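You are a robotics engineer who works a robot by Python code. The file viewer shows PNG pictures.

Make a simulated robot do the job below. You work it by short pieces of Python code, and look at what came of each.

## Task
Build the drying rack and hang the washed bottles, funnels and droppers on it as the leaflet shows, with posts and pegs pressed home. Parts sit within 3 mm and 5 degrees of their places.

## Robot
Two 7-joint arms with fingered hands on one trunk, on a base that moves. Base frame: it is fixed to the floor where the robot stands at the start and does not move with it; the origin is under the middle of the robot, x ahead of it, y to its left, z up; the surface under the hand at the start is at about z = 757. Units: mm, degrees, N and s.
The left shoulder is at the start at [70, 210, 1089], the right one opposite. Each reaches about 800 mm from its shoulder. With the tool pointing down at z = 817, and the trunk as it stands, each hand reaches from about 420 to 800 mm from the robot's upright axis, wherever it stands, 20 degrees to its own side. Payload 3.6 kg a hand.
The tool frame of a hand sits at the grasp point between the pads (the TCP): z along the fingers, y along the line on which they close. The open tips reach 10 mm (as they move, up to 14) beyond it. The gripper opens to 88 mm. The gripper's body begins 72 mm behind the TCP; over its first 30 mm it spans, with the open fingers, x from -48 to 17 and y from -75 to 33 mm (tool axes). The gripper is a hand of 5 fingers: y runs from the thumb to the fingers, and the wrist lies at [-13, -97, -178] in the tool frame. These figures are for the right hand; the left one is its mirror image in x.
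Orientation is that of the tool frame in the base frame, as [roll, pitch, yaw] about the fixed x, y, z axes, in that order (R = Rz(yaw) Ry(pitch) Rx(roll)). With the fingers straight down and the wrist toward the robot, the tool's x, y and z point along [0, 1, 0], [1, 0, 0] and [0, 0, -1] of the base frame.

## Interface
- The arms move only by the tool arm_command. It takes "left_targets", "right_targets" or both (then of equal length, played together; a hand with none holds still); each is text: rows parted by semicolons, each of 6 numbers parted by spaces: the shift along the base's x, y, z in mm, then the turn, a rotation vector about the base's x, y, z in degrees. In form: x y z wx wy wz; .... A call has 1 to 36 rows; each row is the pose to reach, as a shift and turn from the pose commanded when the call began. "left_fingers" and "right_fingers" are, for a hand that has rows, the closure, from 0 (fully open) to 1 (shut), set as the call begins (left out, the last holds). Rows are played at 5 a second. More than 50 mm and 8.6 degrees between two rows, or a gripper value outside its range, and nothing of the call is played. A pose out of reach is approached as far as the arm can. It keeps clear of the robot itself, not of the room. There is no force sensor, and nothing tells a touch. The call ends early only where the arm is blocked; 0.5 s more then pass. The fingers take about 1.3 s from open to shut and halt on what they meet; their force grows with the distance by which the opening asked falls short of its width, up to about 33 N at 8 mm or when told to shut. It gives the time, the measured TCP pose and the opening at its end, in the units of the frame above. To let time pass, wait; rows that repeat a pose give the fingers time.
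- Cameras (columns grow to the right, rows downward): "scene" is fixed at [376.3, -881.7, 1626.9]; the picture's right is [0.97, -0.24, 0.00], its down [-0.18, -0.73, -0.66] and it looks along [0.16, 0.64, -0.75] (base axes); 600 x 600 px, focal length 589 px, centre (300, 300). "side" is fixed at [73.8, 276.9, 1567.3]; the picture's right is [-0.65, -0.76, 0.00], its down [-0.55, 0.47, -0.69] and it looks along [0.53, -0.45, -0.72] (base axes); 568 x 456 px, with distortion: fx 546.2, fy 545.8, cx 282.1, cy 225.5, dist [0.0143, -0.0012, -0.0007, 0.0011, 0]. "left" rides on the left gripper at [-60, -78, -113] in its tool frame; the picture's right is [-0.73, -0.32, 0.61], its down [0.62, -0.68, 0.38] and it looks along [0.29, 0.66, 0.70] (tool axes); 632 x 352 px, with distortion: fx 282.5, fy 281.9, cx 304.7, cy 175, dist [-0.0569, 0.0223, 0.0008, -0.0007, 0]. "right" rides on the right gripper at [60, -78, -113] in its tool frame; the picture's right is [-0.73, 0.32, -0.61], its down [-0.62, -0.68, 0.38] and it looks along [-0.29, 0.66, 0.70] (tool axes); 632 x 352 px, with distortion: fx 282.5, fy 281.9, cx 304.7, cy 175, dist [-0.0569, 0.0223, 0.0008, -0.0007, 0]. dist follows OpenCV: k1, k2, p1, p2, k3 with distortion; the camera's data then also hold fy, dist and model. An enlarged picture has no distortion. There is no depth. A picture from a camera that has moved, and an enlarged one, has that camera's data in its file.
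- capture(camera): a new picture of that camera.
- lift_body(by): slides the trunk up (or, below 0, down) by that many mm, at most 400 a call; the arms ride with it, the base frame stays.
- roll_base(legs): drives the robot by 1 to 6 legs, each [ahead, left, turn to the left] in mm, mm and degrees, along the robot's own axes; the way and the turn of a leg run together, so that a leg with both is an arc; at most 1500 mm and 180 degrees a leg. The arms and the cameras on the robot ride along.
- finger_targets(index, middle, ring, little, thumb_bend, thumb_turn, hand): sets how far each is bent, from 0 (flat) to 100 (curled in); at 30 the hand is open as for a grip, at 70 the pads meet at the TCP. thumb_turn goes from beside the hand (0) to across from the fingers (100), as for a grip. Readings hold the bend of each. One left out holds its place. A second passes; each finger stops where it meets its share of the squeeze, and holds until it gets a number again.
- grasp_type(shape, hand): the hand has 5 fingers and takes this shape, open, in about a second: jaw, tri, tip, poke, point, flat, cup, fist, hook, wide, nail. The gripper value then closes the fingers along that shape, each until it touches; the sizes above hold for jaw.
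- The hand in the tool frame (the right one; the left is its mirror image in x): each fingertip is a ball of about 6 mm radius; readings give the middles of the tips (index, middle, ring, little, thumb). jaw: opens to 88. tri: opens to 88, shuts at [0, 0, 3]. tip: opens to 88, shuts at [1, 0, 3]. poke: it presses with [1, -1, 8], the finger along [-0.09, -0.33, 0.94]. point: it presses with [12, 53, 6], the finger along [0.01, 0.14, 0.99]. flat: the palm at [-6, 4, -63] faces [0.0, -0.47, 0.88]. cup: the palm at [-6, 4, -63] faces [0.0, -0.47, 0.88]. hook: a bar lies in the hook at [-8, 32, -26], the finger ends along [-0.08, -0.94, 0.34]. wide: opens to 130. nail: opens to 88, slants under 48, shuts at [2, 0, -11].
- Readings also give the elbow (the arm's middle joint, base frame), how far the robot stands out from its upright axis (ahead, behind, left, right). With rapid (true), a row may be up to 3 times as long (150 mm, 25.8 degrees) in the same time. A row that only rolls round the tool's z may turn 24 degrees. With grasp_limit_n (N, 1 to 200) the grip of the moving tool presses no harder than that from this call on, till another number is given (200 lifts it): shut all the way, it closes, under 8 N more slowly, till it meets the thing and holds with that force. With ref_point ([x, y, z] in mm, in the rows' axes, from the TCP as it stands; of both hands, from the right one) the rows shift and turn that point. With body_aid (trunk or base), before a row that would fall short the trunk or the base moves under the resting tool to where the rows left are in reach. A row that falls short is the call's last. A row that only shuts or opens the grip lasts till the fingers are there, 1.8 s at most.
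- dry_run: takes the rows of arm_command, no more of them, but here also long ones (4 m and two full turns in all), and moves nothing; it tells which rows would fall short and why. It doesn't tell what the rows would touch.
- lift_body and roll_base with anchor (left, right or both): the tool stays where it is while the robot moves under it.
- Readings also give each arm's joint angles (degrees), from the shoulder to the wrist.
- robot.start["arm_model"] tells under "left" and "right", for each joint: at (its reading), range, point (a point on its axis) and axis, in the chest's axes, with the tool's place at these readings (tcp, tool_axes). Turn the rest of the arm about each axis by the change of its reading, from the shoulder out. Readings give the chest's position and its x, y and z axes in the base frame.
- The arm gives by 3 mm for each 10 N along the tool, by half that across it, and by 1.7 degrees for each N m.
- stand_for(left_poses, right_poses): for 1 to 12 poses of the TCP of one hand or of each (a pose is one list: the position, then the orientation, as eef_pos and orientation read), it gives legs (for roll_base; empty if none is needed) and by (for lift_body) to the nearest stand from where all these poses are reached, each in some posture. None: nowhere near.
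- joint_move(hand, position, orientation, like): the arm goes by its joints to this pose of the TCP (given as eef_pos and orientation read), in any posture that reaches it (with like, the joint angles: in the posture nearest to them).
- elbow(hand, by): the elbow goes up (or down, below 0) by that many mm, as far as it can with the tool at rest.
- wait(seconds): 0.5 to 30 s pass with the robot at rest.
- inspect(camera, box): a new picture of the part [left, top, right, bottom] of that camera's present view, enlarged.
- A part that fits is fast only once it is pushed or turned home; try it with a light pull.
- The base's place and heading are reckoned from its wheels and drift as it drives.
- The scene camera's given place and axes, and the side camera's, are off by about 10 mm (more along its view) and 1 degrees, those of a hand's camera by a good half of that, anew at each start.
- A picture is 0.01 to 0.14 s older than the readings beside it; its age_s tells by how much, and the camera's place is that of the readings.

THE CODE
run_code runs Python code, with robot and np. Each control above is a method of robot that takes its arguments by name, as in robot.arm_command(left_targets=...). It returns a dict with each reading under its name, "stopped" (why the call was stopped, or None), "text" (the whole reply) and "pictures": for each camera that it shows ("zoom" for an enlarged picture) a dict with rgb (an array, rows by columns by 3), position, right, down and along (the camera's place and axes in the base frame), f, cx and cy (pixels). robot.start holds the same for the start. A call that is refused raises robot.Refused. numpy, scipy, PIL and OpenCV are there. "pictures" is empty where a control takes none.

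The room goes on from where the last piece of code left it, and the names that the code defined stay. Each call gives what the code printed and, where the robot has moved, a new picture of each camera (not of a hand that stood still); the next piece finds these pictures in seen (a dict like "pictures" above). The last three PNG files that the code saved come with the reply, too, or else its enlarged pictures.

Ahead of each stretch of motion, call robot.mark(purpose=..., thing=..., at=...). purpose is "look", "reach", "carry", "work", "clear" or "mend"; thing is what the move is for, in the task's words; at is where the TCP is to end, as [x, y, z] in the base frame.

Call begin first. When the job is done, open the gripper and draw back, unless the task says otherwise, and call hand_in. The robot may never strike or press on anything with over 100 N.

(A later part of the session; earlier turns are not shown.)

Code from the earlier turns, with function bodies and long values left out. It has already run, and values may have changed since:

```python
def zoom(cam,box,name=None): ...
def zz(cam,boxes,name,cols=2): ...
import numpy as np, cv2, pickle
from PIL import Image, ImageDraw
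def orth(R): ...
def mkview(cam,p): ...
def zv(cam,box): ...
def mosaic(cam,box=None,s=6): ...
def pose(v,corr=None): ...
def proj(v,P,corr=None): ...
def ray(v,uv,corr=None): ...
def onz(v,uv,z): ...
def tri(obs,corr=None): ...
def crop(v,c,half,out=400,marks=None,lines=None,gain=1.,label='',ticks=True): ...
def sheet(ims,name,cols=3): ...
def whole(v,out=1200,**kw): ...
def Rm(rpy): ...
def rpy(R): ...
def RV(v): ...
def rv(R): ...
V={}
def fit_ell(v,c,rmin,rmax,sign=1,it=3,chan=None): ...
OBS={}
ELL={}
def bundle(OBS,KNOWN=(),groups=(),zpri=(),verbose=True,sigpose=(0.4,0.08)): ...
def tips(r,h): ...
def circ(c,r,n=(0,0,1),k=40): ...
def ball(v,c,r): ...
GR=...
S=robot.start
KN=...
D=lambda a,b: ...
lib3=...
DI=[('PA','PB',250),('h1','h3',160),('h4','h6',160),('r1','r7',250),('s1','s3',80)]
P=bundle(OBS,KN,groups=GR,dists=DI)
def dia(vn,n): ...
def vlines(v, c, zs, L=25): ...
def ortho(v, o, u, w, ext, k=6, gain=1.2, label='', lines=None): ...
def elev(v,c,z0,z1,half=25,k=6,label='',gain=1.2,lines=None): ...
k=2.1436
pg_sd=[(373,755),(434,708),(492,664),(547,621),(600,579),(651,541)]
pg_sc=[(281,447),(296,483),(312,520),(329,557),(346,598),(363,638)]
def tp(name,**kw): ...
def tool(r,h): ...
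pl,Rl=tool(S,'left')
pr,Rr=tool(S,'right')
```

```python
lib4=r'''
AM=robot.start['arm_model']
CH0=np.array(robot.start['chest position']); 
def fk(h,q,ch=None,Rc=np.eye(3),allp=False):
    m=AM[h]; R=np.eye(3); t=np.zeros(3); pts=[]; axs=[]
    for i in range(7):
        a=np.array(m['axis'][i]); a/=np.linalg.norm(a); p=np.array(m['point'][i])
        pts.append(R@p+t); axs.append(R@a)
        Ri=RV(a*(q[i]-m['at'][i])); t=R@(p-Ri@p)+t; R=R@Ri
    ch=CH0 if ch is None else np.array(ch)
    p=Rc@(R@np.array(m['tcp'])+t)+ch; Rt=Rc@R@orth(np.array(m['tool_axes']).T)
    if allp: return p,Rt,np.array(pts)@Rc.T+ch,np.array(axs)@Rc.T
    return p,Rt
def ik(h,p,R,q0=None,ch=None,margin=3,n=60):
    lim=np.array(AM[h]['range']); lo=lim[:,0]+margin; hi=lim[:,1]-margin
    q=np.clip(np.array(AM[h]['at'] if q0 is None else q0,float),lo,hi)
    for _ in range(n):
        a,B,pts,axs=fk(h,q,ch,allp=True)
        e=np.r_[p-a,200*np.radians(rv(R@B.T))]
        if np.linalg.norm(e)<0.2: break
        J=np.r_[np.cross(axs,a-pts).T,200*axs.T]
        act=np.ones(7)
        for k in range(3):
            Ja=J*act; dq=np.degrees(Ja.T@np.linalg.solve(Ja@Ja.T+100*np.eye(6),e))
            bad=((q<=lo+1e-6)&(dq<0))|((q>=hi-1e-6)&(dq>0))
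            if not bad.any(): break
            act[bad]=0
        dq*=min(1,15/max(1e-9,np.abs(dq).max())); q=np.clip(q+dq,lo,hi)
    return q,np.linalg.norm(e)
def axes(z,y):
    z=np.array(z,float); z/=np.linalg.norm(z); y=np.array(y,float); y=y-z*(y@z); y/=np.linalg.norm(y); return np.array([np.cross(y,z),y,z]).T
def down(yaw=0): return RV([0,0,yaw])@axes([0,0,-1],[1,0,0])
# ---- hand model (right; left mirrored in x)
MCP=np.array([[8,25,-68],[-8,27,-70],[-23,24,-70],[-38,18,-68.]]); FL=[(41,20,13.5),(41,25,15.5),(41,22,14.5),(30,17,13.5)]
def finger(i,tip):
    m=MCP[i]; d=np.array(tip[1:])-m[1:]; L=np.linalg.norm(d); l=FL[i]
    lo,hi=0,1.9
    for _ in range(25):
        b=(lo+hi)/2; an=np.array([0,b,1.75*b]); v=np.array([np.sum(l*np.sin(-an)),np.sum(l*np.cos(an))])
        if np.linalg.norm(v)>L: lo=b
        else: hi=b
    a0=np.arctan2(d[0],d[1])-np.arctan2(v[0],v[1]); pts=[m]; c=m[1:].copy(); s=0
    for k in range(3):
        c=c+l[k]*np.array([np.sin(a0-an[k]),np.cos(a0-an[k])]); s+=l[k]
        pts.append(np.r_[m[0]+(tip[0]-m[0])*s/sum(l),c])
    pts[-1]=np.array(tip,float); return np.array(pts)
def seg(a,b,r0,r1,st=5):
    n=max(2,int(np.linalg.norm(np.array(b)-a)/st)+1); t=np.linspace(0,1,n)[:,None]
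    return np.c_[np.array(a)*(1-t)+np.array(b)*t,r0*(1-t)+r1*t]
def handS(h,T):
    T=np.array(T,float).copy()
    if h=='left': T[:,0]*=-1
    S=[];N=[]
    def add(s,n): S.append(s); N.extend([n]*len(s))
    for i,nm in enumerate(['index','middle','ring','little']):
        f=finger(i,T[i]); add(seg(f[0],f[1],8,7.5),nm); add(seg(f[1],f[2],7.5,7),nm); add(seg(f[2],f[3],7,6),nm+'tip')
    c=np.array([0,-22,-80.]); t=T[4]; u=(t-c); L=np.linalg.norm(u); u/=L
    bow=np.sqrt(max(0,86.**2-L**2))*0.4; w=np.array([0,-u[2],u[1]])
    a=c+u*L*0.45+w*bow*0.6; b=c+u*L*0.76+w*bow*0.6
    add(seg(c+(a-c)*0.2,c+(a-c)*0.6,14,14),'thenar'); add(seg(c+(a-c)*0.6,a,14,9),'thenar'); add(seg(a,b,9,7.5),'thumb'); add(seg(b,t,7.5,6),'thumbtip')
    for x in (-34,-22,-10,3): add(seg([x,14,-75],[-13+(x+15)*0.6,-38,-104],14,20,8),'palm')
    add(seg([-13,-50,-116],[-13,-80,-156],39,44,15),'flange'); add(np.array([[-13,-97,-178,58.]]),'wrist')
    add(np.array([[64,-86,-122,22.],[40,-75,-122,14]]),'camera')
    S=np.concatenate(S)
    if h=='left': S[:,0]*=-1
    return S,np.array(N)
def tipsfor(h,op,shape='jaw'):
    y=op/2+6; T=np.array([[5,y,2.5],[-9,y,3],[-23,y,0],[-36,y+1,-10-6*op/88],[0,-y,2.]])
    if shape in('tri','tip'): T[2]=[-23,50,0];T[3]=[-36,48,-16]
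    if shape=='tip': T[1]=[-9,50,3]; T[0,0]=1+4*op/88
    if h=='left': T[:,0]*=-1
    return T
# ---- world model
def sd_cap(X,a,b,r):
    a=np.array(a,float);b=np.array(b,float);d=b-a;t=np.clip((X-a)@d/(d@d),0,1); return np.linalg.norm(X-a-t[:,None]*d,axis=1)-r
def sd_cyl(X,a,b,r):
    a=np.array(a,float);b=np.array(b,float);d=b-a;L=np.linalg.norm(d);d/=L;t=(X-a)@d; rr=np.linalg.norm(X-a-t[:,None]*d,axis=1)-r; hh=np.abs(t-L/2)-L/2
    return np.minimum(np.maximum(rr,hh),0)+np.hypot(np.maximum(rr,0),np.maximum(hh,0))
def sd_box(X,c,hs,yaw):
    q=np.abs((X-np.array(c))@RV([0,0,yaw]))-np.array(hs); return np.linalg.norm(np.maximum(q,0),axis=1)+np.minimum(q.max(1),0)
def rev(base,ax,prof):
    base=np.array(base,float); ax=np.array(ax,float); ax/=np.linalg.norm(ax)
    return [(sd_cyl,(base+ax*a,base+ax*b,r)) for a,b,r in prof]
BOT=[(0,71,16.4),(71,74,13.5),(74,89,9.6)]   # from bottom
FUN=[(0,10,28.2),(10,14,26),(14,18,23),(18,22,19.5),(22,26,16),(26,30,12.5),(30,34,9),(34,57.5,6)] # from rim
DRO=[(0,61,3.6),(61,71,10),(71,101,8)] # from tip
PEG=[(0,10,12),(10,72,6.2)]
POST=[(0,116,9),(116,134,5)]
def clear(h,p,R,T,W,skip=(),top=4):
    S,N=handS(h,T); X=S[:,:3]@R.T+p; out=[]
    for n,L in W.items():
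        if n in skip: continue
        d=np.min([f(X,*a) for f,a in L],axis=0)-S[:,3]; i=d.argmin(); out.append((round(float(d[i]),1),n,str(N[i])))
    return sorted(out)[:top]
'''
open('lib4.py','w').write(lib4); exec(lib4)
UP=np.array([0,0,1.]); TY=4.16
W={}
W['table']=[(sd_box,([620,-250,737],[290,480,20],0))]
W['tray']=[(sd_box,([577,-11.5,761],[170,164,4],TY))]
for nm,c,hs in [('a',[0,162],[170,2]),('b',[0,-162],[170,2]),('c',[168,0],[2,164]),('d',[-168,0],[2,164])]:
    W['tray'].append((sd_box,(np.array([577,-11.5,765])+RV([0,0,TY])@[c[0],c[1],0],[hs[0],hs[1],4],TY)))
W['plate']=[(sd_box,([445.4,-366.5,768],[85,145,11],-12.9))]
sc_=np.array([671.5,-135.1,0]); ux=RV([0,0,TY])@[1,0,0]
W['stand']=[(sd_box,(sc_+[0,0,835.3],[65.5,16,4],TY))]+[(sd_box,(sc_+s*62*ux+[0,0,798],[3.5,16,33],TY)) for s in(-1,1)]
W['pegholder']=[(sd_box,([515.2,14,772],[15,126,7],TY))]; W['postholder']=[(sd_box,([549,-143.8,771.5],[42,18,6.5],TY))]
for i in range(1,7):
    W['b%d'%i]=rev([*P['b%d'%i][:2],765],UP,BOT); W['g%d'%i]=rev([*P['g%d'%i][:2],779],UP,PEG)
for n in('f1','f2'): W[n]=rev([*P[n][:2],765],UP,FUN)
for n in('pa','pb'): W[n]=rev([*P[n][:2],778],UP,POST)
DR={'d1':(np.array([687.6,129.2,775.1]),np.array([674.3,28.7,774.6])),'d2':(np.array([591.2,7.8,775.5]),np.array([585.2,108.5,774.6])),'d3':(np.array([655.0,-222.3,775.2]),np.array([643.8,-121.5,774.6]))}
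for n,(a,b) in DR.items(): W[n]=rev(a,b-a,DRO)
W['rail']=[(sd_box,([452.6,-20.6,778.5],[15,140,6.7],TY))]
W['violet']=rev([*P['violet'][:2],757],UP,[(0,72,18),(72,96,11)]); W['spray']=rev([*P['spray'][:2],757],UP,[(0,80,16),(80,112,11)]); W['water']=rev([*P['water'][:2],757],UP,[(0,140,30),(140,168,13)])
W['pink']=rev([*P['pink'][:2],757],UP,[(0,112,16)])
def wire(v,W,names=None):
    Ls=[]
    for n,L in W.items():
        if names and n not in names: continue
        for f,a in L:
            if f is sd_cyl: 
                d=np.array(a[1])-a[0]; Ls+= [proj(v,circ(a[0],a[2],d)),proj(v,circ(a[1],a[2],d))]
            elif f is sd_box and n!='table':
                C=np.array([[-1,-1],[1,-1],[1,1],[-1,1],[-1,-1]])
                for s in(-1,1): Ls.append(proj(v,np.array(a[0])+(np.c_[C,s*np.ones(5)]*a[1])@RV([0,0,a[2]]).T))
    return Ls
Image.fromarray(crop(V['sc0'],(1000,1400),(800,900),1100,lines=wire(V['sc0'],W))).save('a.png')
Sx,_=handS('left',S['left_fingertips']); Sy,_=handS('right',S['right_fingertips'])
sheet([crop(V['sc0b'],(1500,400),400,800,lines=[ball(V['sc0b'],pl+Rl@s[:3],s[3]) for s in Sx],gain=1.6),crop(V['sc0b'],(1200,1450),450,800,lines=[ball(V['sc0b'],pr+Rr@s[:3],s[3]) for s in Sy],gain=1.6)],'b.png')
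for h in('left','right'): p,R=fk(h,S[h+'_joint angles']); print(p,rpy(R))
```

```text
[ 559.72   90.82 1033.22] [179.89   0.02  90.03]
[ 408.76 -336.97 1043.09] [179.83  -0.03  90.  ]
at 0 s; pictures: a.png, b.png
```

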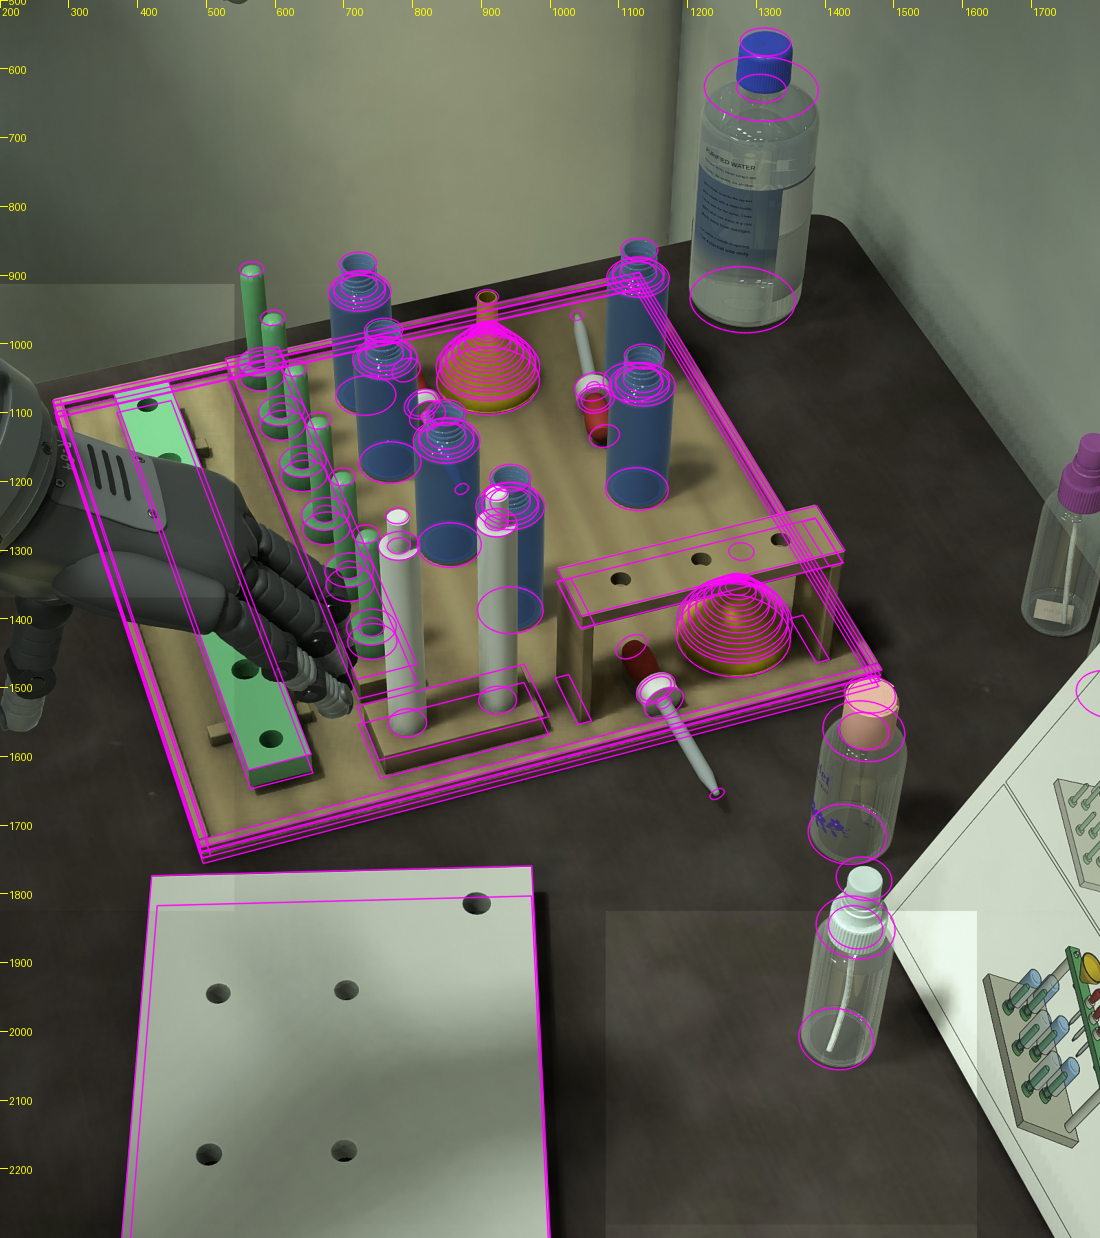

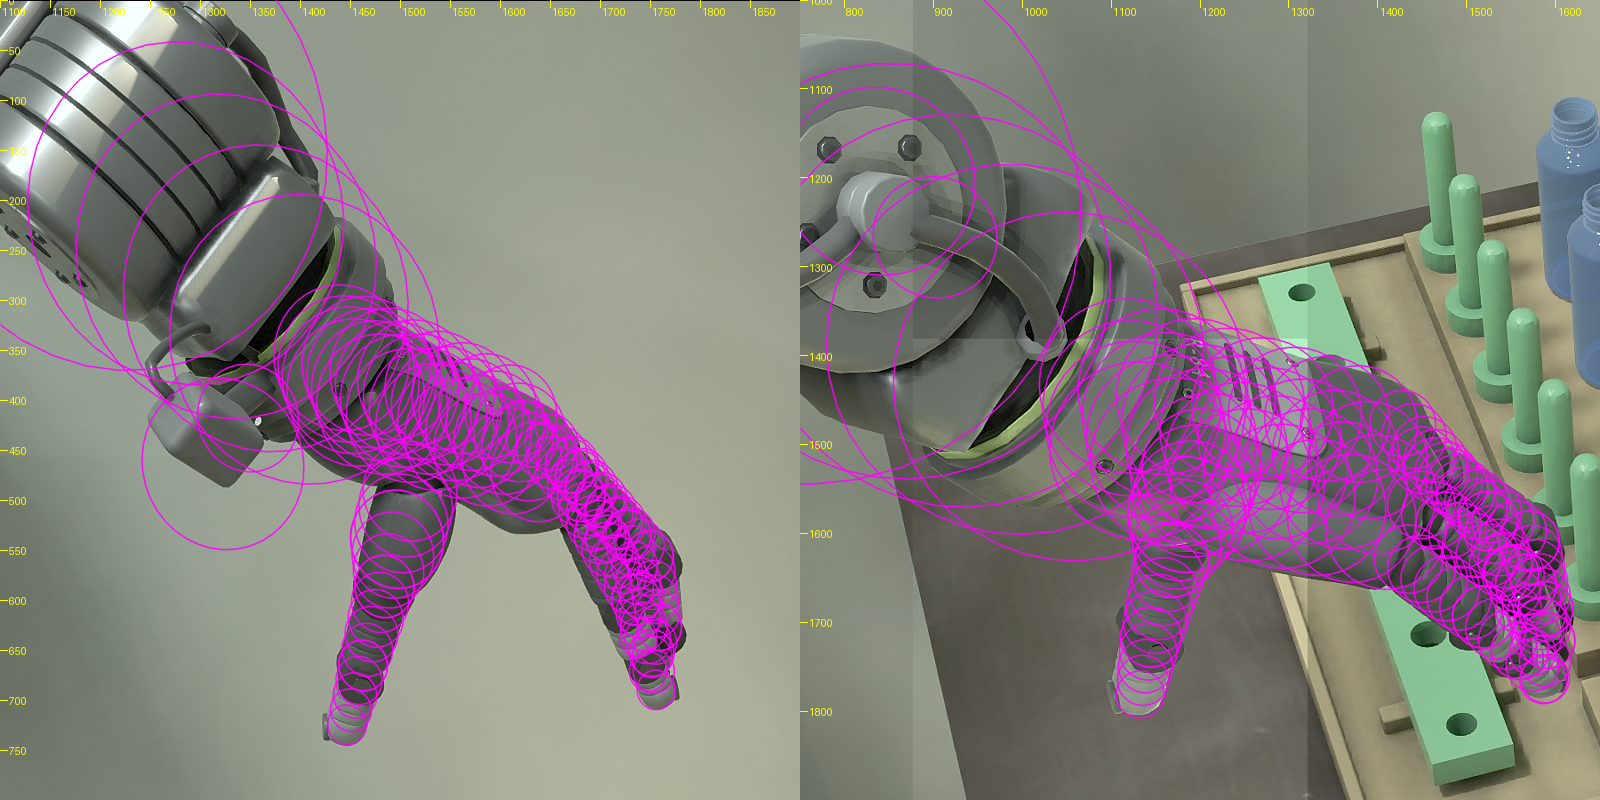

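```python
lib4=lib4.replace("    add(seg([-13,-50,-116]","    add(seg([-34,10,-72],[4,12,-70],12,13,8),'palm')\n    add(seg([-13,-50,-116]").replace("[64,-86,-122,22.]","[62,-82,-120,20.]")
open('lib4.py','w').write(lib4); exec(lib4)
raw={c:mkview(c,S['pictures'][c]) for c in ('scene','side')}
for n,a,b in [('tl',(500.5,219.5),(236.5,64)),('bl',(397,338),(286,199)),('br',(522.5,571),(406,120))]:
    X,e=tri([(raw['scene'],a),(raw['side'],b)]); P['lf_'+n]=X; print(n,X,e)
def sd_obox(X,c,hs,R):
    q=np.abs((X-np.array(c))@R)-np.array(hs); return np.linalg.norm(np.maximum(q,0),axis=1)+np.minimum(q.max(1),0)
u=P['lf_br']-P['lf_bl']; w=P['lf_tl']-P['lf_bl']; Rl_=orth(np.array([u/np.linalg.norm(u),w/np.linalg.norm(w),np.cross(u,w)/np.linalg.norm(np.cross(u,w))]).T)
W['leaflet']=[(sd_obox,(P['lf_bl']+u/2+w/2,[np.linalg.norm(u)/2,np.linalg.norm(w)/2,4],Rl_))]
def test(h,p,R,op,shape='jaw',skip=(),Wd=None,ch=None,nm=''):
    q,e=ik(h,np.array(p,float),R,ch=ch,n=150)
    print(nm,h,np.round(p).tolist(),'err',round(e,1),np.round(q).astype(int).tolist(),clear(h,np.array(p,float),R,tipsfor(h,op,shape),Wd or W,skip))
test('right',[526.6,-143.4,880],down(0),40,skip=['pa'],nm='pa')
test('right',[571.3,-140,880],down(0),40,skip=['pa','pb'],nm='pb')
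for i in range(6,0,-1): test('right',P['g%d'%i]*[1,1,0]+[0,2,835],down(0),30,skip=['pa','pb']+['g%d'%k for k in range(i,7)],nm='g%d'%i)
for n in ['PA','PB']: test('right',P[n]+[0,2,102],down(0),40,nm=n)
for n in ['h%d'%i for i in range(1,7)]: test('right',P[n]+[0,2,56],down(0),30,nm=n)
W2={k:v for k,v in W.items() if k not in ['pa','pb','rail']+['g%d'%i for i in range(1,7)]}
def dro_pose(n,s,sgn,pitch=0,lean=0,yaw=0):
    a,b=DR[n]; u=(b-a)/np.linalg.norm(b-a); y=np.cross(u,UP); y*=np.sign(y[0])*sgn
    R=axes([0,0,-1],y); R=RV([0,0,yaw])@R@RV([0,pitch,0])@RV([lean,0,0]); return a+u*s,R
print()
for s in (16,20,25):
  for pit in(-15,0,15):
    p,R=dro_pose('d1',s,1,pit); test('left',p-R@[2,0,2.5],R,18,skip=['d1','tray'],Wd=W2,nm='d1 s%d p%d'%(s,pit))
for s in (16,20,25):
  for pit in(-15,0,15):
    p,R=dro_pose('d2',s,1,pit); test('left',p-R@[2,0,2.5],R,18,skip=['d2','tray'],Wd=W2,nm='d2 s%d p%d'%(s,pit))
for s in (20,25,30):
  for pit in(-25,-15,0):
    p,R=dro_pose('d3',s,1,pit); test('left',p-R@[2,0,2.5],R,18,skip=['d3','tray'],Wd=W2,nm='d3 s%d p%d'%(s,pit))
```

```text
tl [ 854.68 -285.64 1023.04] [0.79, 0.79]
bl [ 711.1  -286.28  766.12] [1.55, 1.55]
br [ 737.65 -715.22  757.69] [2.05, 2.05]
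pa right [527.0, -143.0, 880.0] err 0.1 [-59, 144, 45, 117, 59, -51, 94] [(-4.4, 'pb', 'index'), (51.5, 'g6', 'indextip'), (58.5, 'stand', 'middle'), (65.8, 'b4', 'indextip')]
pb right [571.0, -140.0, 880.0] err 9.8 [-63, 144, 49, 107, 62, -48, 85] [(32.9, 'stand', 'middletip'), (49.9, 'g6', 'thumbtip'), (51.0, 'b4', 'indextip'), (86.3, 'g5', 'thumbtip')]
g6 right [522.0, -88.0, 835.0] err 42.7 [-63, 144, 45, 119, 49, -47, 102] [(23.5, 'b4', 'index'), (29.0, 'g5', 'indextip'), (45.0, 'b3', 'index'), (45.7, 'stand', 'ring')]
g5 right [520.0, -47.0, 835.0] err 69.0 [-63, 144, 47, 121, 49, -46, 104] [(13.9, 'b3', 'index'), (22.9, 'b4', 'ring'), (30.6, 'g4', 'indextip'), (47.3, 'pegholder', 'middletip')]
g4 right [517.0, -5.0, 835.0] err 97.2 [-63, 144, 50, 122, 49, -44, 105] [(7.3, 'b3', 'middle'), (27.9, 'b2', 'index'), (29.9, 'g3', 'indextip'), (42.1, 'b4', 'little')]
g3 right [514.0, 37.0, 835.0] err 125.9 [-63, 144, 51, 124, 49, -43, 107] [(1.0, 'b2', 'index'), (24.6, 'b3', 'little'), (29.9, 'g2', 'indextip'), (42.4, 'b1', 'index')]
g2 right [511.0, 79.0, 835.0] err 156.9 [-63, 144, 54, 122, 56, -38, 101] [(1.7, 'b2', 'ring'), (8.8, 'b1', 'index'), (30.2, 'g1', 'indextip'), (47.3, 'pegholder', 'middletip')]
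g1 right [508.0, 121.0, 835.0] err 187.9 [-63, 144, 56, 123, 55, -36, 103] [(1.5, 'b1', 'middle'), (27.6, 'b2', 'little'), (47.3, 'pegholder', 'middletip'), (50.1, 'rail', 'thumbtip')]
PA right [532.0, -256.0, 881.0] err 0.0 [-46, 135, 25, 115, 60, -35, 82] [(92.2, 'pb', 'index'), (92.9, 'plate', 'middletip'), (95.4, 'pa', 'indextip'), (107.7, 'spray', 'little')]
PB right [476.0, -500.0, 881.0] err 0.0 [16, 96, -27, 99, 88, -42, 10] [(92.9, 'plate', 'middletip'), (114.9, 'table', 'middletip'), (195.2, 'spray', 'index'), (236.1, 'leaflet', 'middle')]
h1 right [412.0, -275.0, 835.0] err 0.0 [-41, 111, 17, 138, 37, -50, 87] [(46.9, 'plate', 'middletip'), (68.9, 'table', 'middletip'), (98.9, 'tray', 'indextip'), (113.6, 'rail', 'indextip')]
h2 right [394.0, -353.0, 835.0] err 0.0 [13, 103, -38, 134, 45, -41, 64] [(46.9, 'plate', 'middletip'), (68.9, 'table', 'middletip'), (166.9, 'tray', 'indextip'), (189.4, 'rail', 'indextip')]
h3 right [377.0, -431.0, 835.0] err 0.1 [28, 111, -58, 126, 57, -25, 47] [(46.9, 'plate', 'middletip'), (68.9, 'table', 'middletip'), (242.0, 'tray', 'indextip'), (243.5, 'spray', 'middle')]
h4 right [466.0, -288.0, 835.0] err 0.0 [-46, 119, 21, 127, 43, -41, 86] [(46.9, 'plate', 'middletip'), (68.9, 'table', 'middletip'), (112.2, 'tray', 'indextip'), (121.7, 'pa', 'index')]
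h5 right [448.0, -366.0, 835.0] err 0.1 [-7, 84, -5, 123, 54, -54, 43] [(46.9, 'plate', 'middletip'), (68.9, 'table', 'middletip'), (159.5, 'spray', 'middle'), (181.3, 'tray', 'indextip')]
h6 right [430.0, -443.0, 835.0] err 0.0 [16, 103, -41, 116, 68, -30, 36] [(46.9, 'plate', 'middletip'), (68.9, 'table', 'middletip'), (198.5, 'spray', 'index'), (254.5, 'tray', 'indextip')]

d1 s16 p-15 left [685.0, 112.0, 778.0] err 0.2 [78, 26, -98, 61, 77, -35, 39] [(4.2, 'b5', 'indextip'), (9.0, 'table', 'ringtip'), (9.1, 'f1', 'thumbtip'), (29.2, 'water', 'ring')]
d1 s16 p0 left [685.0, 111.0, 778.0] err 0.0 [82, 22, -103, 62, 62, -44, 49] [(-1.5, 'b5', 'index'), (8.4, 'f1', 'thumbtip'), (11.5, 'table', 'middletip'), (30.8, 'b2', 'camera')]
d1 s16 p15 left [685.0, 111.0, 777.0] err 0.0 [84, 15, -108, 61, 53, -54, 53] [(-15.0, 'b5', 'index'), (7.4, 'f1', 'thumbtip'), (10.2, 'table', 'indextip'), (13.7, 'b2', 'camera')]
d1 s20 p-15 left [685.0, 108.0, 778.0] err 0.2 [78, 26, -98, 61, 77, -35, 40] [(0.3, 'b5', 'indextip'), (7.5, 'f1', 'thumbtip'), (9.0, 'table', 'ringtip'), (30.0, 'water', 'ring')]
d1 s20 p0 left [685.0, 107.0, 778.0] err 0.0 [82, 21, -103, 62, 62, -44, 50] [(-5.5, 'b5', 'index'), (6.9, 'f1', 'thumbtip'), (11.5, 'table', 'middletip'), (30.0, 'b2', 'camera')]
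d1 s20 p15 left [685.0, 107.0, 777.0] err 0.0 [84, 15, -108, 61, 53, -54, 53] [(-17.9, 'b5', 'index'), (6.0, 'f1', 'thumbtip'), (10.2, 'table', 'indextip'), (15.0, 'b2', 'camera')]
d1 s25 p-15 left [684.0, 103.0, 778.0] err 0.2 [78, 26, -98, 61, 76, -35, 41] [(-4.6, 'b5', 'index'), (5.9, 'f1', 'thumbtip'), (9.0, 'table', 'ringtip'), (31.3, 'water', 'ring')]
d1 s25 p0 left [684.0, 102.0, 777.0] err 0.0 [82, 21, -103, 62, 62, -45, 50] [(-10.1, 'b5', 'index'), (5.4, 'f1', 'thumbtip'), (11.5, 'table', 'middletip'), (29.2, 'b2', 'camera')]
d1 s25 p15 left [684.0, 102.0, 777.0] err 0.0 [84, 14, -108, 60, 53, -54, 54] [(-20.8, 'b5', 'index'), (4.8, 'f1', 'thumbtip'), (10.2, 'table', 'indextip'), (17.0, 'b2', 'camera')]
d2 s16 p-15 left [590.0, 22.0, 778.0] err 0.0 [80, 26, -103, 90, 42, -53, 94] [(-16.1, 'b2', 'thenar'), (7.1, 'b1', 'palm'), (9.3, 'table', 'ringtip'), (10.6, 'f1', 'little')]
d2 s16 p0 left [590.0, 22.0, 778.0] err 0.0 [85, 17, -107, 86, 47, -65, 89] [(-2.3, 'b2', 'palm'), (11.6, 'b3', 'thenar'), (11.9, 'table', 'middletip'), (18.1, 'f1', 'littletip')]
d2 s16 p15 left [590.0, 21.0, 777.0] err 0.0 [87, 8, -112, 78, 50, -75, 82] [(-4.8, 'b3', 'palm'), (8.4, 'b2', 'thumbtip'), (10.5, 'table', 'indextip'), (25.7, 'f1', 'littletip')]
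d2 s20 p-15 left [590.0, 26.0, 778.0] err 0.0 [80, 27, -103, 91, 42, -53, 93] [(-18.2, 'b2', 'thenar'), (3.4, 'b1', 'palm'), (7.9, 'f1', 'little'), (9.3, 'table', 'ringtip')]
d2 s20 p0 left [590.0, 26.0, 778.0] err 0.0 [85, 18, -108, 86, 47, -64, 88] [(-5.7, 'b2', 'thenar'), (11.8, 'table', 'middletip'), (15.2, 'f1', 'littletip'), (15.5, 'b3', 'thenar')]
d2 s20 p15 left [590.0, 25.0, 777.0] err 0.0 [87, 9, -112, 79, 50, -75, 83] [(-1.8, 'b3', 'palm'), (4.8, 'b2', 'thumbtip'), (10.5, 'table', 'indextip'), (23.0, 'f1', 'littletip')]
d2 s25 p-15 left [590.0, 31.0, 778.0] err 0.0 [80, 27, -103, 91, 42, -52, 93] [(-20.2, 'b2', 'thenar'), (-1.0, 'b1', 'palm'), (4.5, 'f1', 'little'), (9.3, 'table', 'ringtip')]
d2 s25 p0 left [590.0, 31.0, 778.0] err 0.0 [85, 19, -108, 87, 46, -64, 88] [(-10.7, 'b2', 'thenar'), (11.8, 'f1', 'littletip'), (11.8, 'table', 'middletip'), (20.5, 'b3', 'thenar')]
d2 s25 p15 left [590.0, 30.0, 777.0] err 0.0 [87, 10, -112, 80, 50, -75, 83] [(0.2, 'b2', 'thumbtip'), (2.5, 'b3', 'palm'), (10.5, 'table', 'indextip'), (19.8, 'f1', 'littletip')]
d3 s20 p-25 left [653.0, -203.0, 778.0] err 8.8 [71, -20, -90, 28, 47, -40, 81] [(-18.0, 'stand', 'palm'), (5.5, 'table', 'ringtip'), (14.0, 'f2', 'little'), (30.3, 'b4', 'flange')]
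d3 s20 p-15 left [653.0, -204.0, 778.0] err 28.0 [69, -20, -80, 31, 35, -50, 77] [(-12.5, 'stand', 'palm'), (9.1, 'table', 'ringtip'), (18.9, 'f2', 'little'), (29.8, 'violet', 'index')]
d3 s20 p0 left [653.0, -204.0, 778.0] err 56.5 [69, -20, -78, 34, 27, -60, 73] [(5.4, 'stand', 'little'), (11.6, 'table', 'middletip'), (22.8, 'violet', 'index'), (27.2, 'f2', 'littletip')]
d3 s25 p-25 left [652.0, -198.0, 778.0] err 5.7 [71, -20, -90, 28, 48, -40, 80] [(-18.1, 'stand', 'palm'), (5.4, 'table', 'ringtip'), (10.8, 'f2', 'little'), (25.7, 'b4', 'flange')]
d3 s25 p-15 left [652.0, -199.0, 778.0] err 24.1 [70, -20, -82, 30, 37, -50, 76] [(-12.6, 'stand', 'palm'), (9.0, 'table', 'ringtip'), (15.6, 'f2', 'little'), (34.1, 'violet', 'index')]
d3 s25 p0 left [652.0, -199.0, 778.0] err 52.1 [69, -20, -78, 34, 27, -61, 72] [(0.5, 'stand', 'little'), (11.6, 'table', 'middletip'), (23.8, 'f2', 'littletip'), (27.2, 'violet', 'index')]
d3 s30 p-25 left [652.0, -193.0, 778.0] err 2.5 [72, -20, -90, 27, 49, -40, 79] [(-18.1, 'stand', 'palm'), (5.4, 'table', 'ringtip'), (7.8, 'f2', 'little'), (21.1, 'b4', 'flange')]
d3 s30 p-15 left [652.0, -194.0, 778.0] err 19.6 [70, -20, -83, 30, 38, -50, 76] [(-12.6, 'stand', 'palm'), (9.0, 'table', 'ringtip'), (12.6, 'f2', 'little'), (38.5, 'violet', 'index')]
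d3 s30 p0 left [652.0, -194.0, 778.0] err 49.3 [69, -20, -79, 34, 28, -61, 72] [(-4.5, 'stand', 'little'), (11.5, 'table', 'middletip'), (20.7, 'f2', 'littletip'), (31.7, 'violet', 'index')]
at 0 s; pictures: none, as the robot has not moved
```

```python
def rows_txt(rows): return '; '.join(' '.join('%.2f'%x for x in r) for r in rows)
def dry(h,poses,base=None):
    p0,R0=base or CMD[h]
    rows=[np.r_[np.array(p)-p0,rv(R@R0.T)] for p,R in poses]
    return robot.dry_run(**{h+'_targets':rows_txt(rows)})
CMD={'left':(pl,Rl),'right':(pr,Rr)}
r=dry('right',[([526,-143,960],down()),([526,-143,880],down()),([531,-256,900],down()),([571,-140,960],down()),([571,-140,880],down()),([476,-500,900],down()),([508,120,900],down()),([508,120,835],down())]); print(r['text']); print(r.keys())
rng=np.random.default_rng(0)
def iks(h,p,R,ch=None,n=25,margin=3):
    lim=np.array(AM[h]['range']); out=[]
    for _ in range(n):
        q,e=ik(h,np.array(p,float),R,rng.uniform(lim[:,0],lim[:,1])*0.7+0.3*lim.mean(1),ch,margin=margin,n=80)
        if e<1: out.append(q)
    return out
for nm,p in [('pb',[571,-140,880]),('g6',[522,-88,835]),('g1',[508,120,835])]:
    print(nm)
    for q in iks('right',p,down(),n=14): print('  ',np.round(q).astype(int).tolist(),fk('right',q,allp=True)[2][3])
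```

```text
right hand would fall short: row 7, 8 (row 7: joint 1, 2 at its end (1 is at the shoulder); short by 204.0 mm and 0.0 degrees; another posture of the arm reaches the last pose; with body_aid the robot looks for a place from which the rows are in reach)
right fingertips at the last pose, as now bent (base frame): [[556.0, 126.0, 836.0], [557.0, 112.0, 835.0], [557.0, 98.0, 838.0], [555.0, 85.0, 854.0], [457.0, 121.0, 836.0]]
dict_keys(['stopped', 'text', 'right hand would fall short', 'right fingertips at the last pose, as now bent (base frame)', 'pictures'])
pb
   [76, 42, -78, 105, -132, 78, -116] [ 311.52 -395.01 1035.04]
g6
   [116, 23, -136, 113, -127, 51, -72] [ 341.24 -311.75 1197.28]
   [95, 35, -110, 113, 48, -69, 91] [ 337.02 -365.31 1101.3 ]
   [84, 37, -98, 113, 44, -75, 84] [ 330.59 -373.58 1059.83]
   [88, 37, -102, 113, 45, -73, 87] [ 333.2  -371.45 1074.92]
g1
   [90, -1, -104, 88, 53, -78, 98] [ 376.82 -174.39 1084.23]
   [93, -2, -107, 88, 55, -76, 100] [ 376.37 -170.99 1096.22]
   [96, -3, -111, 88, 58, -73, 102] [ 374.84 -165.49 1112.33]
   [91, -2, -105, 88, 54, -77, 98] [ 376.77 -173.63 1087.26]
   [91, -2, -105, 88, -127, 78, -82] [ 376.78 -173.76 1086.8 ]
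at 0 s; pictures: scene, side
```

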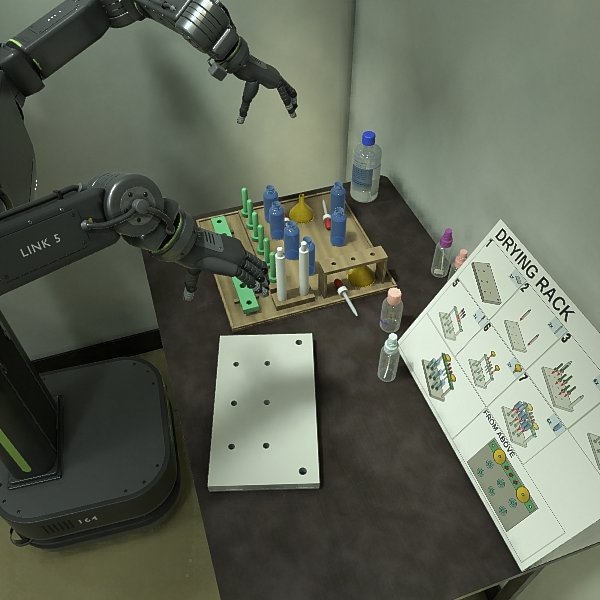

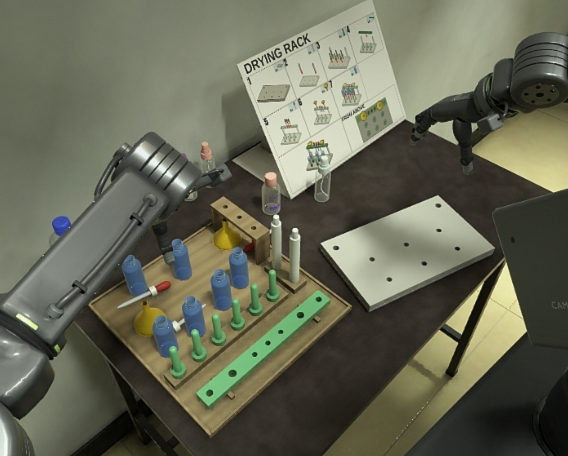

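```python
import itertools
HS={}
def minclear(h,p,R,T,Wd,skip=(),key=None,lift=(0,15,30,50)):
    if key is None or key not in HS:
        x=handS(h,T)
        if key is not None: HS[key]=x
    else: x=HS[key]
    Sx,N=x; X=Sx[:,:3]@R.T+p; best=(99,'','')
    X=np.concatenate([X+UP*l for l in lift]); rr=np.tile(Sx[:,3],len(lift))
    for n,L in Wd.items():
        if n in skip: continue
        d=np.min([f(X,*a) for f,a in L],axis=0)-rr; i=d.argmin()
        if d[i]<best[0]: best=(round(float(d[i]),1),n,str(N[i%len(N)]))
    return best
near={'d1':['b5','b6','f1','water','b1','b2','b3'],'d2':['b1','b2','b3','b4','f1','b6','b5'],'d3':['stand','violet','f2','b4','spray']}
for n in ['d1','d2','d3']:
    Wd={k:W[k] for k in near[n]}
    for h in ['left','right']:
      for sgn in (1,-1):
        res=[]
        for s,op in [(14,17),(20,17),(30,17),(42,17),(48,17),(66,30),(86,26),(92,26)]:
            bb=[]
            for pit,lean in itertools.product((-30,-20,-10,0,10,20,30),(-20,-10,0,10,20) if op<20 else (-10,0,10)):
                p,R=dro_pose(n,s,sgn,pit,lean); p=p-R@[2 if h=='left' else -2,0,2.5]
                bb.append((minclear(h,p,R,tipsfor(h,op),Wd,key=(h,op),lift=(0,20,40)),s,pit,lean))
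            res.append(max(bb))
        print(n,h,sgn); [print('    ',x) for x in res if x[0][0]>0]
```

```text
d1 left 1
     ((8.7, 'b5', 'indextip'), 14, -30, -10)
     ((3.0, 'b5', 'indextip'), 20, -30, -10)
d1 left -1
     ((4.6, 'b6', 'palm'), 86, 0, 10)
     ((1.4, 'b6', 'palm'), 92, 0, 10)
d1 right 1
d1 right -1
     ((2.3, 'water', 'flange'), 14, 30, 10)
     ((5.1, 'b6', 'palm'), 86, -10, 0)
     ((7.4, 'f1', 'littletip'), 92, 0, 10)
d2 left 1
     ((9.0, 'b2', 'thumb'), 14, 0, 20)
     ((6.2, 'b2', 'thumbtip'), 20, 10, 20)
d2 left -1
d2 right 1
     ((5.4, 'b2', 'thumb'), 14, 0, 20)
     ((2.8, 'b2', 'thumbtip'), 20, 10, 20)
d2 right -1
d3 left 1
     ((19.1, 'stand', 'littletip'), 14, 10, -20)
     ((18.1, 'violet', 'index'), 20, 30, -20)
     ((13.4, 'stand', 'littletip'), 30, 30, -20)
     ((2.0, 'stand', 'littletip'), 42, 30, -10)
d3 left -1
     ((29.8, 'violet', 'flange'), 14, 0, 20)
     ((32.2, 'stand', 'palm'), 20, 0, 20)
     ((24.6, 'violet', 'flange'), 30, -10, 20)
     ((16.4, 'violet', 'flange'), 42, -20, 20)
     ((11.5, 'stand', 'index'), 48, -20, 20)
d3 right 1
     ((18.4, 'violet', 'ring'), 14, -10, -20)
     ((19.4, 'stand', 'palm'), 20, -10, -20)
     ((22.2, 'stand', 'index'), 30, 0, -20)
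     ((19.2, 'stand', 'indextip'), 42, 30, -20)
     ((13.7, 'stand', 'indextip'), 48, 30, -20)
d3 right -1
     ((20.7, 'violet', 'flange'), 14, -20, 20)
     ((15.2, 'stand', 'littletip'), 20, -20, 20)
     ((8.9, 'stand', 'littletip'), 30, -30, 20)
at 0 s; pictures: none, as the robot has not moved
```

```python
print('wall foot',onz(raw['scene'],(20,381),0),onz(raw['scene'],(150,351),0))
print('table edge',onz(raw['scene'],(143,255),757),onz(raw['scene'],(222,598),757),onz(raw['scene'],(388,177),757),onz(raw['scene'],(440,250),757))
# rack frame
tR=(P['PA']-P['PB']); tR[2]=0; tR/=np.linalg.norm(tR); nR=np.cross(tR,UP); cR=(P['PA']+P['PB'])/2; RY=np.degrees(np.arctan2(nR[1],nR[0])); print(tR,nR,RY)
def rackW(nb=(),fun=True,dro=True):
    w={'plate':W['plate'],'table':W['table'],'spray':W['spray'],'leaflet':W['leaflet'],'violet':W['violet'],'stand':W['stand']}
    for n in('PA','PB'): w[n]=rev(P[n],UP,POST)
    for i in range(1,7): w['h%d'%i]=rev(P['h%d'%i],UP,PEG)
    w['railR']=[(sd_box,(cR+[0,0,116+6.5],[15,140,6.5],RY))]
    if dro:
        for k in(-30,0,30): w['D%d'%k]=rev(cR+tR*k+UP*(129-61),UP,DRO)
    if fun:
        for k in(-78,78): w['F%d'%k]=rev(cR+tR*k+UP*(129+35),-UP,FUN)
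    for n in nb: w['B'+n]=rev(P[n]+UP*99,-UP,BOT)
    return w
# f2
Wd={k:W[k] for k in ['stand','b3','b4','b5','b6','b2','tray','f1']}
res=[]
for az in range(-150,-59,10):
  for tilt in (40,45,50,55,60,65,70):
    for zz_ in (809,812):
      a=np.radians(az); t=np.radians(tilt); z=np.array([np.cos(a)*np.sin(t),np.sin(a)*np.sin(t),-np.cos(t)]); y=np.array([-np.sin(a),np.cos(a),0])
      R=axes(z,y); p=np.array([*P['f2'][:2],zz_])-R@[2,0,2.5]
      res.append((minclear('left',p,R,tipsfor('left',22,'tri'),Wd,key=('left',22,'tri'),lift=(0,)),az,tilt,zz_))
for x in sorted(res)[::-1][:12]: print(x)
print('bottles')
for n,nb in [('h4',()),('h5',('h4',)),('h6',('h4','h5')),('h1',('h4','h5','h6')),('h2',('h1','h4','h5','h6')),('h3',('h1','h2','h4','h5','h6'))]:
    w=rackW(nb); out=[]
    for yaw in range(-120,121,30):
        o=[]
        for pit,lean in [(0,0),(20,0),(-20,0),(0,-20)]:
            R=down(RY+yaw)@RV([0,pit,0])@RV([lean,0,0]); p=P[n]+UP*86-R@[-2,0,2.5]
            o.append(minclear('right',p,R,tipsfor('right',44,'tri'),w,skip=[n],key=('right',44,'tri'),lift=(0,20,40,60))[0])
        out.append((yaw,o))
    print(n,out)
```

```text
wall foot [-265.89  403.56    0.  ] [163.69 418.55   0.  ]
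table edge [270.38  71.47 757.  ] [ 324.41 -643.23  757.  ] [870.46 194.08 757.  ] [889.59 -77.59 757.  ]
[0.22 0.97 0.  ] [ 0.97 -0.22  0.  ] -12.908809149104835
((1.0, 'stand', 'index'), -80, 50, 812)
((0.3, 'stand', 'index'), -80, 45, 809)
((0.3, 'b4', 'flange'), -70, 45, 809)
((0.2, 'stand', 'index'), -80, 45, 812)
((-0.3, 'stand', 'index'), -80, 40, 809)
((-0.3, 'b6', 'palm'), -80, 50, 809)
((-1.3, 'stand', 'index'), -80, 40, 812)
((-1.6, 'b4', 'flange'), -70, 50, 812)
((-1.7, 'stand', 'thumb'), -70, 40, 809)
((-1.9, 'stand', 'thumb'), -70, 45, 812)
((-2.3, 'stand', 'index'), -90, 45, 809)
((-3.4, 'stand', 'index'), -90, 40, 809)
bottles
h4 [(-120, [6.2, 15.6, -16.0, 3.2]), (-90, [10.2, 23.1, -17.5, 10.9]), (-60, [2.5, 8.8, -17.1, 4.9]), (-30, [-11.0, -6.7, -12.5, -5.6]), (0, [-13.1, -12.0, -12.8, -11.2]), (30, [-13.5, -13.6, -12.8, -11.7]), (60, [-15.3, -17.9, -7.8, -11.4]), (90, [-12.5, -19.6, 10.4, -14.4]), (120, [-5.3, -19.6, 16.7, -27.5])]
h5 [(-120, [7.4, 17.8, -6.9, -22.7]), (-90, [21.8, 24.6, -0.6, -3.9]), (-60, [8.4, 15.1, -3.6, 14.2]), (-30, [-2.3, 3.0, -7.1, 6.6]), (0, [-13.1, -11.4, -12.8, -9.5]), (30, [-13.5, -13.8, -12.8, -10.5]), (60, [-13.5, -15.5, -7.9, -10.5]), (90, [-0.1, -22.8, 9.3, -14.2]), (120, [-0.1, -16.7, 6.2, -22.7])]
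h6 [(-120, [4.4, 13.7, -16.0, -20.4]), (-90, [10.6, 24.5, -16.6, -14.7]), (-60, [4.2, 10.6, -17.1, 6.5]), (-30, [-11.0, -4.7, -12.5, -4.7]), (0, [-13.1, -12.0, -12.8, -9.6]), (30, [-13.5, -13.6, -12.8, -11.7]), (60, [-14.5, -17.0, -7.9, -11.4]), (90, [-14.5, -19.6, 10.4, -12.9]), (120, [-6.3, -19.6, 6.1, -16.6])]
h1 [(-120, [22.4, 23.5, -4.8, 22.7]), (-90, [28.6, 25.6, 30.6, 32.3]), (-60, [17.3, 17.1, 10.9, 17.7]), (-30, [0.5, 4.3, -4.5, 6.2]), (0, [-5.4, -4.1, -6.6, 3.1]), (30, [-15.5, -17.5, -9.5, 0.4]), (60, [3.9, -3.4, 14.1, 11.4]), (90, [29.4, 10.7, 33.4, 28.6]), (120, [26.4, -4.6, 27.3, 0.2])]
h2 [(-120, [20.7, 23.6, -4.2, -10.9]), (-90, [24.5, 24.6, -4.8, 15.6]), (-60, [17.3, 17.1, 10.8, 17.7]), (-30, [0.4, 4.3, -4.5, 6.2]), (0, [-5.4, -4.1, -6.6, 3.1]), (30, [-15.4, -17.5, -9.5, 0.4]), (60, [3.9, -3.3, 14.2, 11.4]), (90, [12.6, 10.0, 11.0, 18.3]), (120, [1.9, -1.0, 6.2, -5.9])]
h3 [(-120, [21.0, 23.6, -4.8, -15.7]), (-90, [24.5, 24.6, -9.5, 14.9]), (-60, [17.4, 18.7, 10.9, 17.7]), (-30, [0.5, 4.4, -4.5, 6.2]), (0, [-5.4, -4.0, -6.5, 3.1]), (30, [-15.5, -17.5, -9.5, 0.5]), (60, [3.9, -3.4, 14.1, 11.4]), (90, [12.5, 11.3, 11.0, 18.3]), (120, [1.9, -3.7, 6.2, 9.0])]
at 0 s; pictures: none, as the robot has not moved
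```

```python
v1=mosaic('scene',[0,300,200,420],3); v2=mosaic('side',[0,330,200,456],3)
sheet([whole(v1,900,gain=1.6),whole(v2,900,gain=1.6)],'a.png',2)
uy=RV([0,0,TY])@[0,1,0]
sheet([ortho(V['l0'],sc_+uy*16,-ux,UP,(-75,75,755,850),6,label='+y face from left cam'),ortho(V['sd0'],sc_+uy*16,-ux,UP,(-75,75,755,850),6,label='from side'),ortho(V['sc0'],sc_-uy*16,ux,UP,(-75,75,755,850),6,label='-y face from scene'),ortho(V['sc0'],sc_+[0,0,839.3],ux,uy,(-75,75,-40,40),6,label='top')],'b.png',2)
```

```text
at 0 s; pictures: a.png, b.png
```

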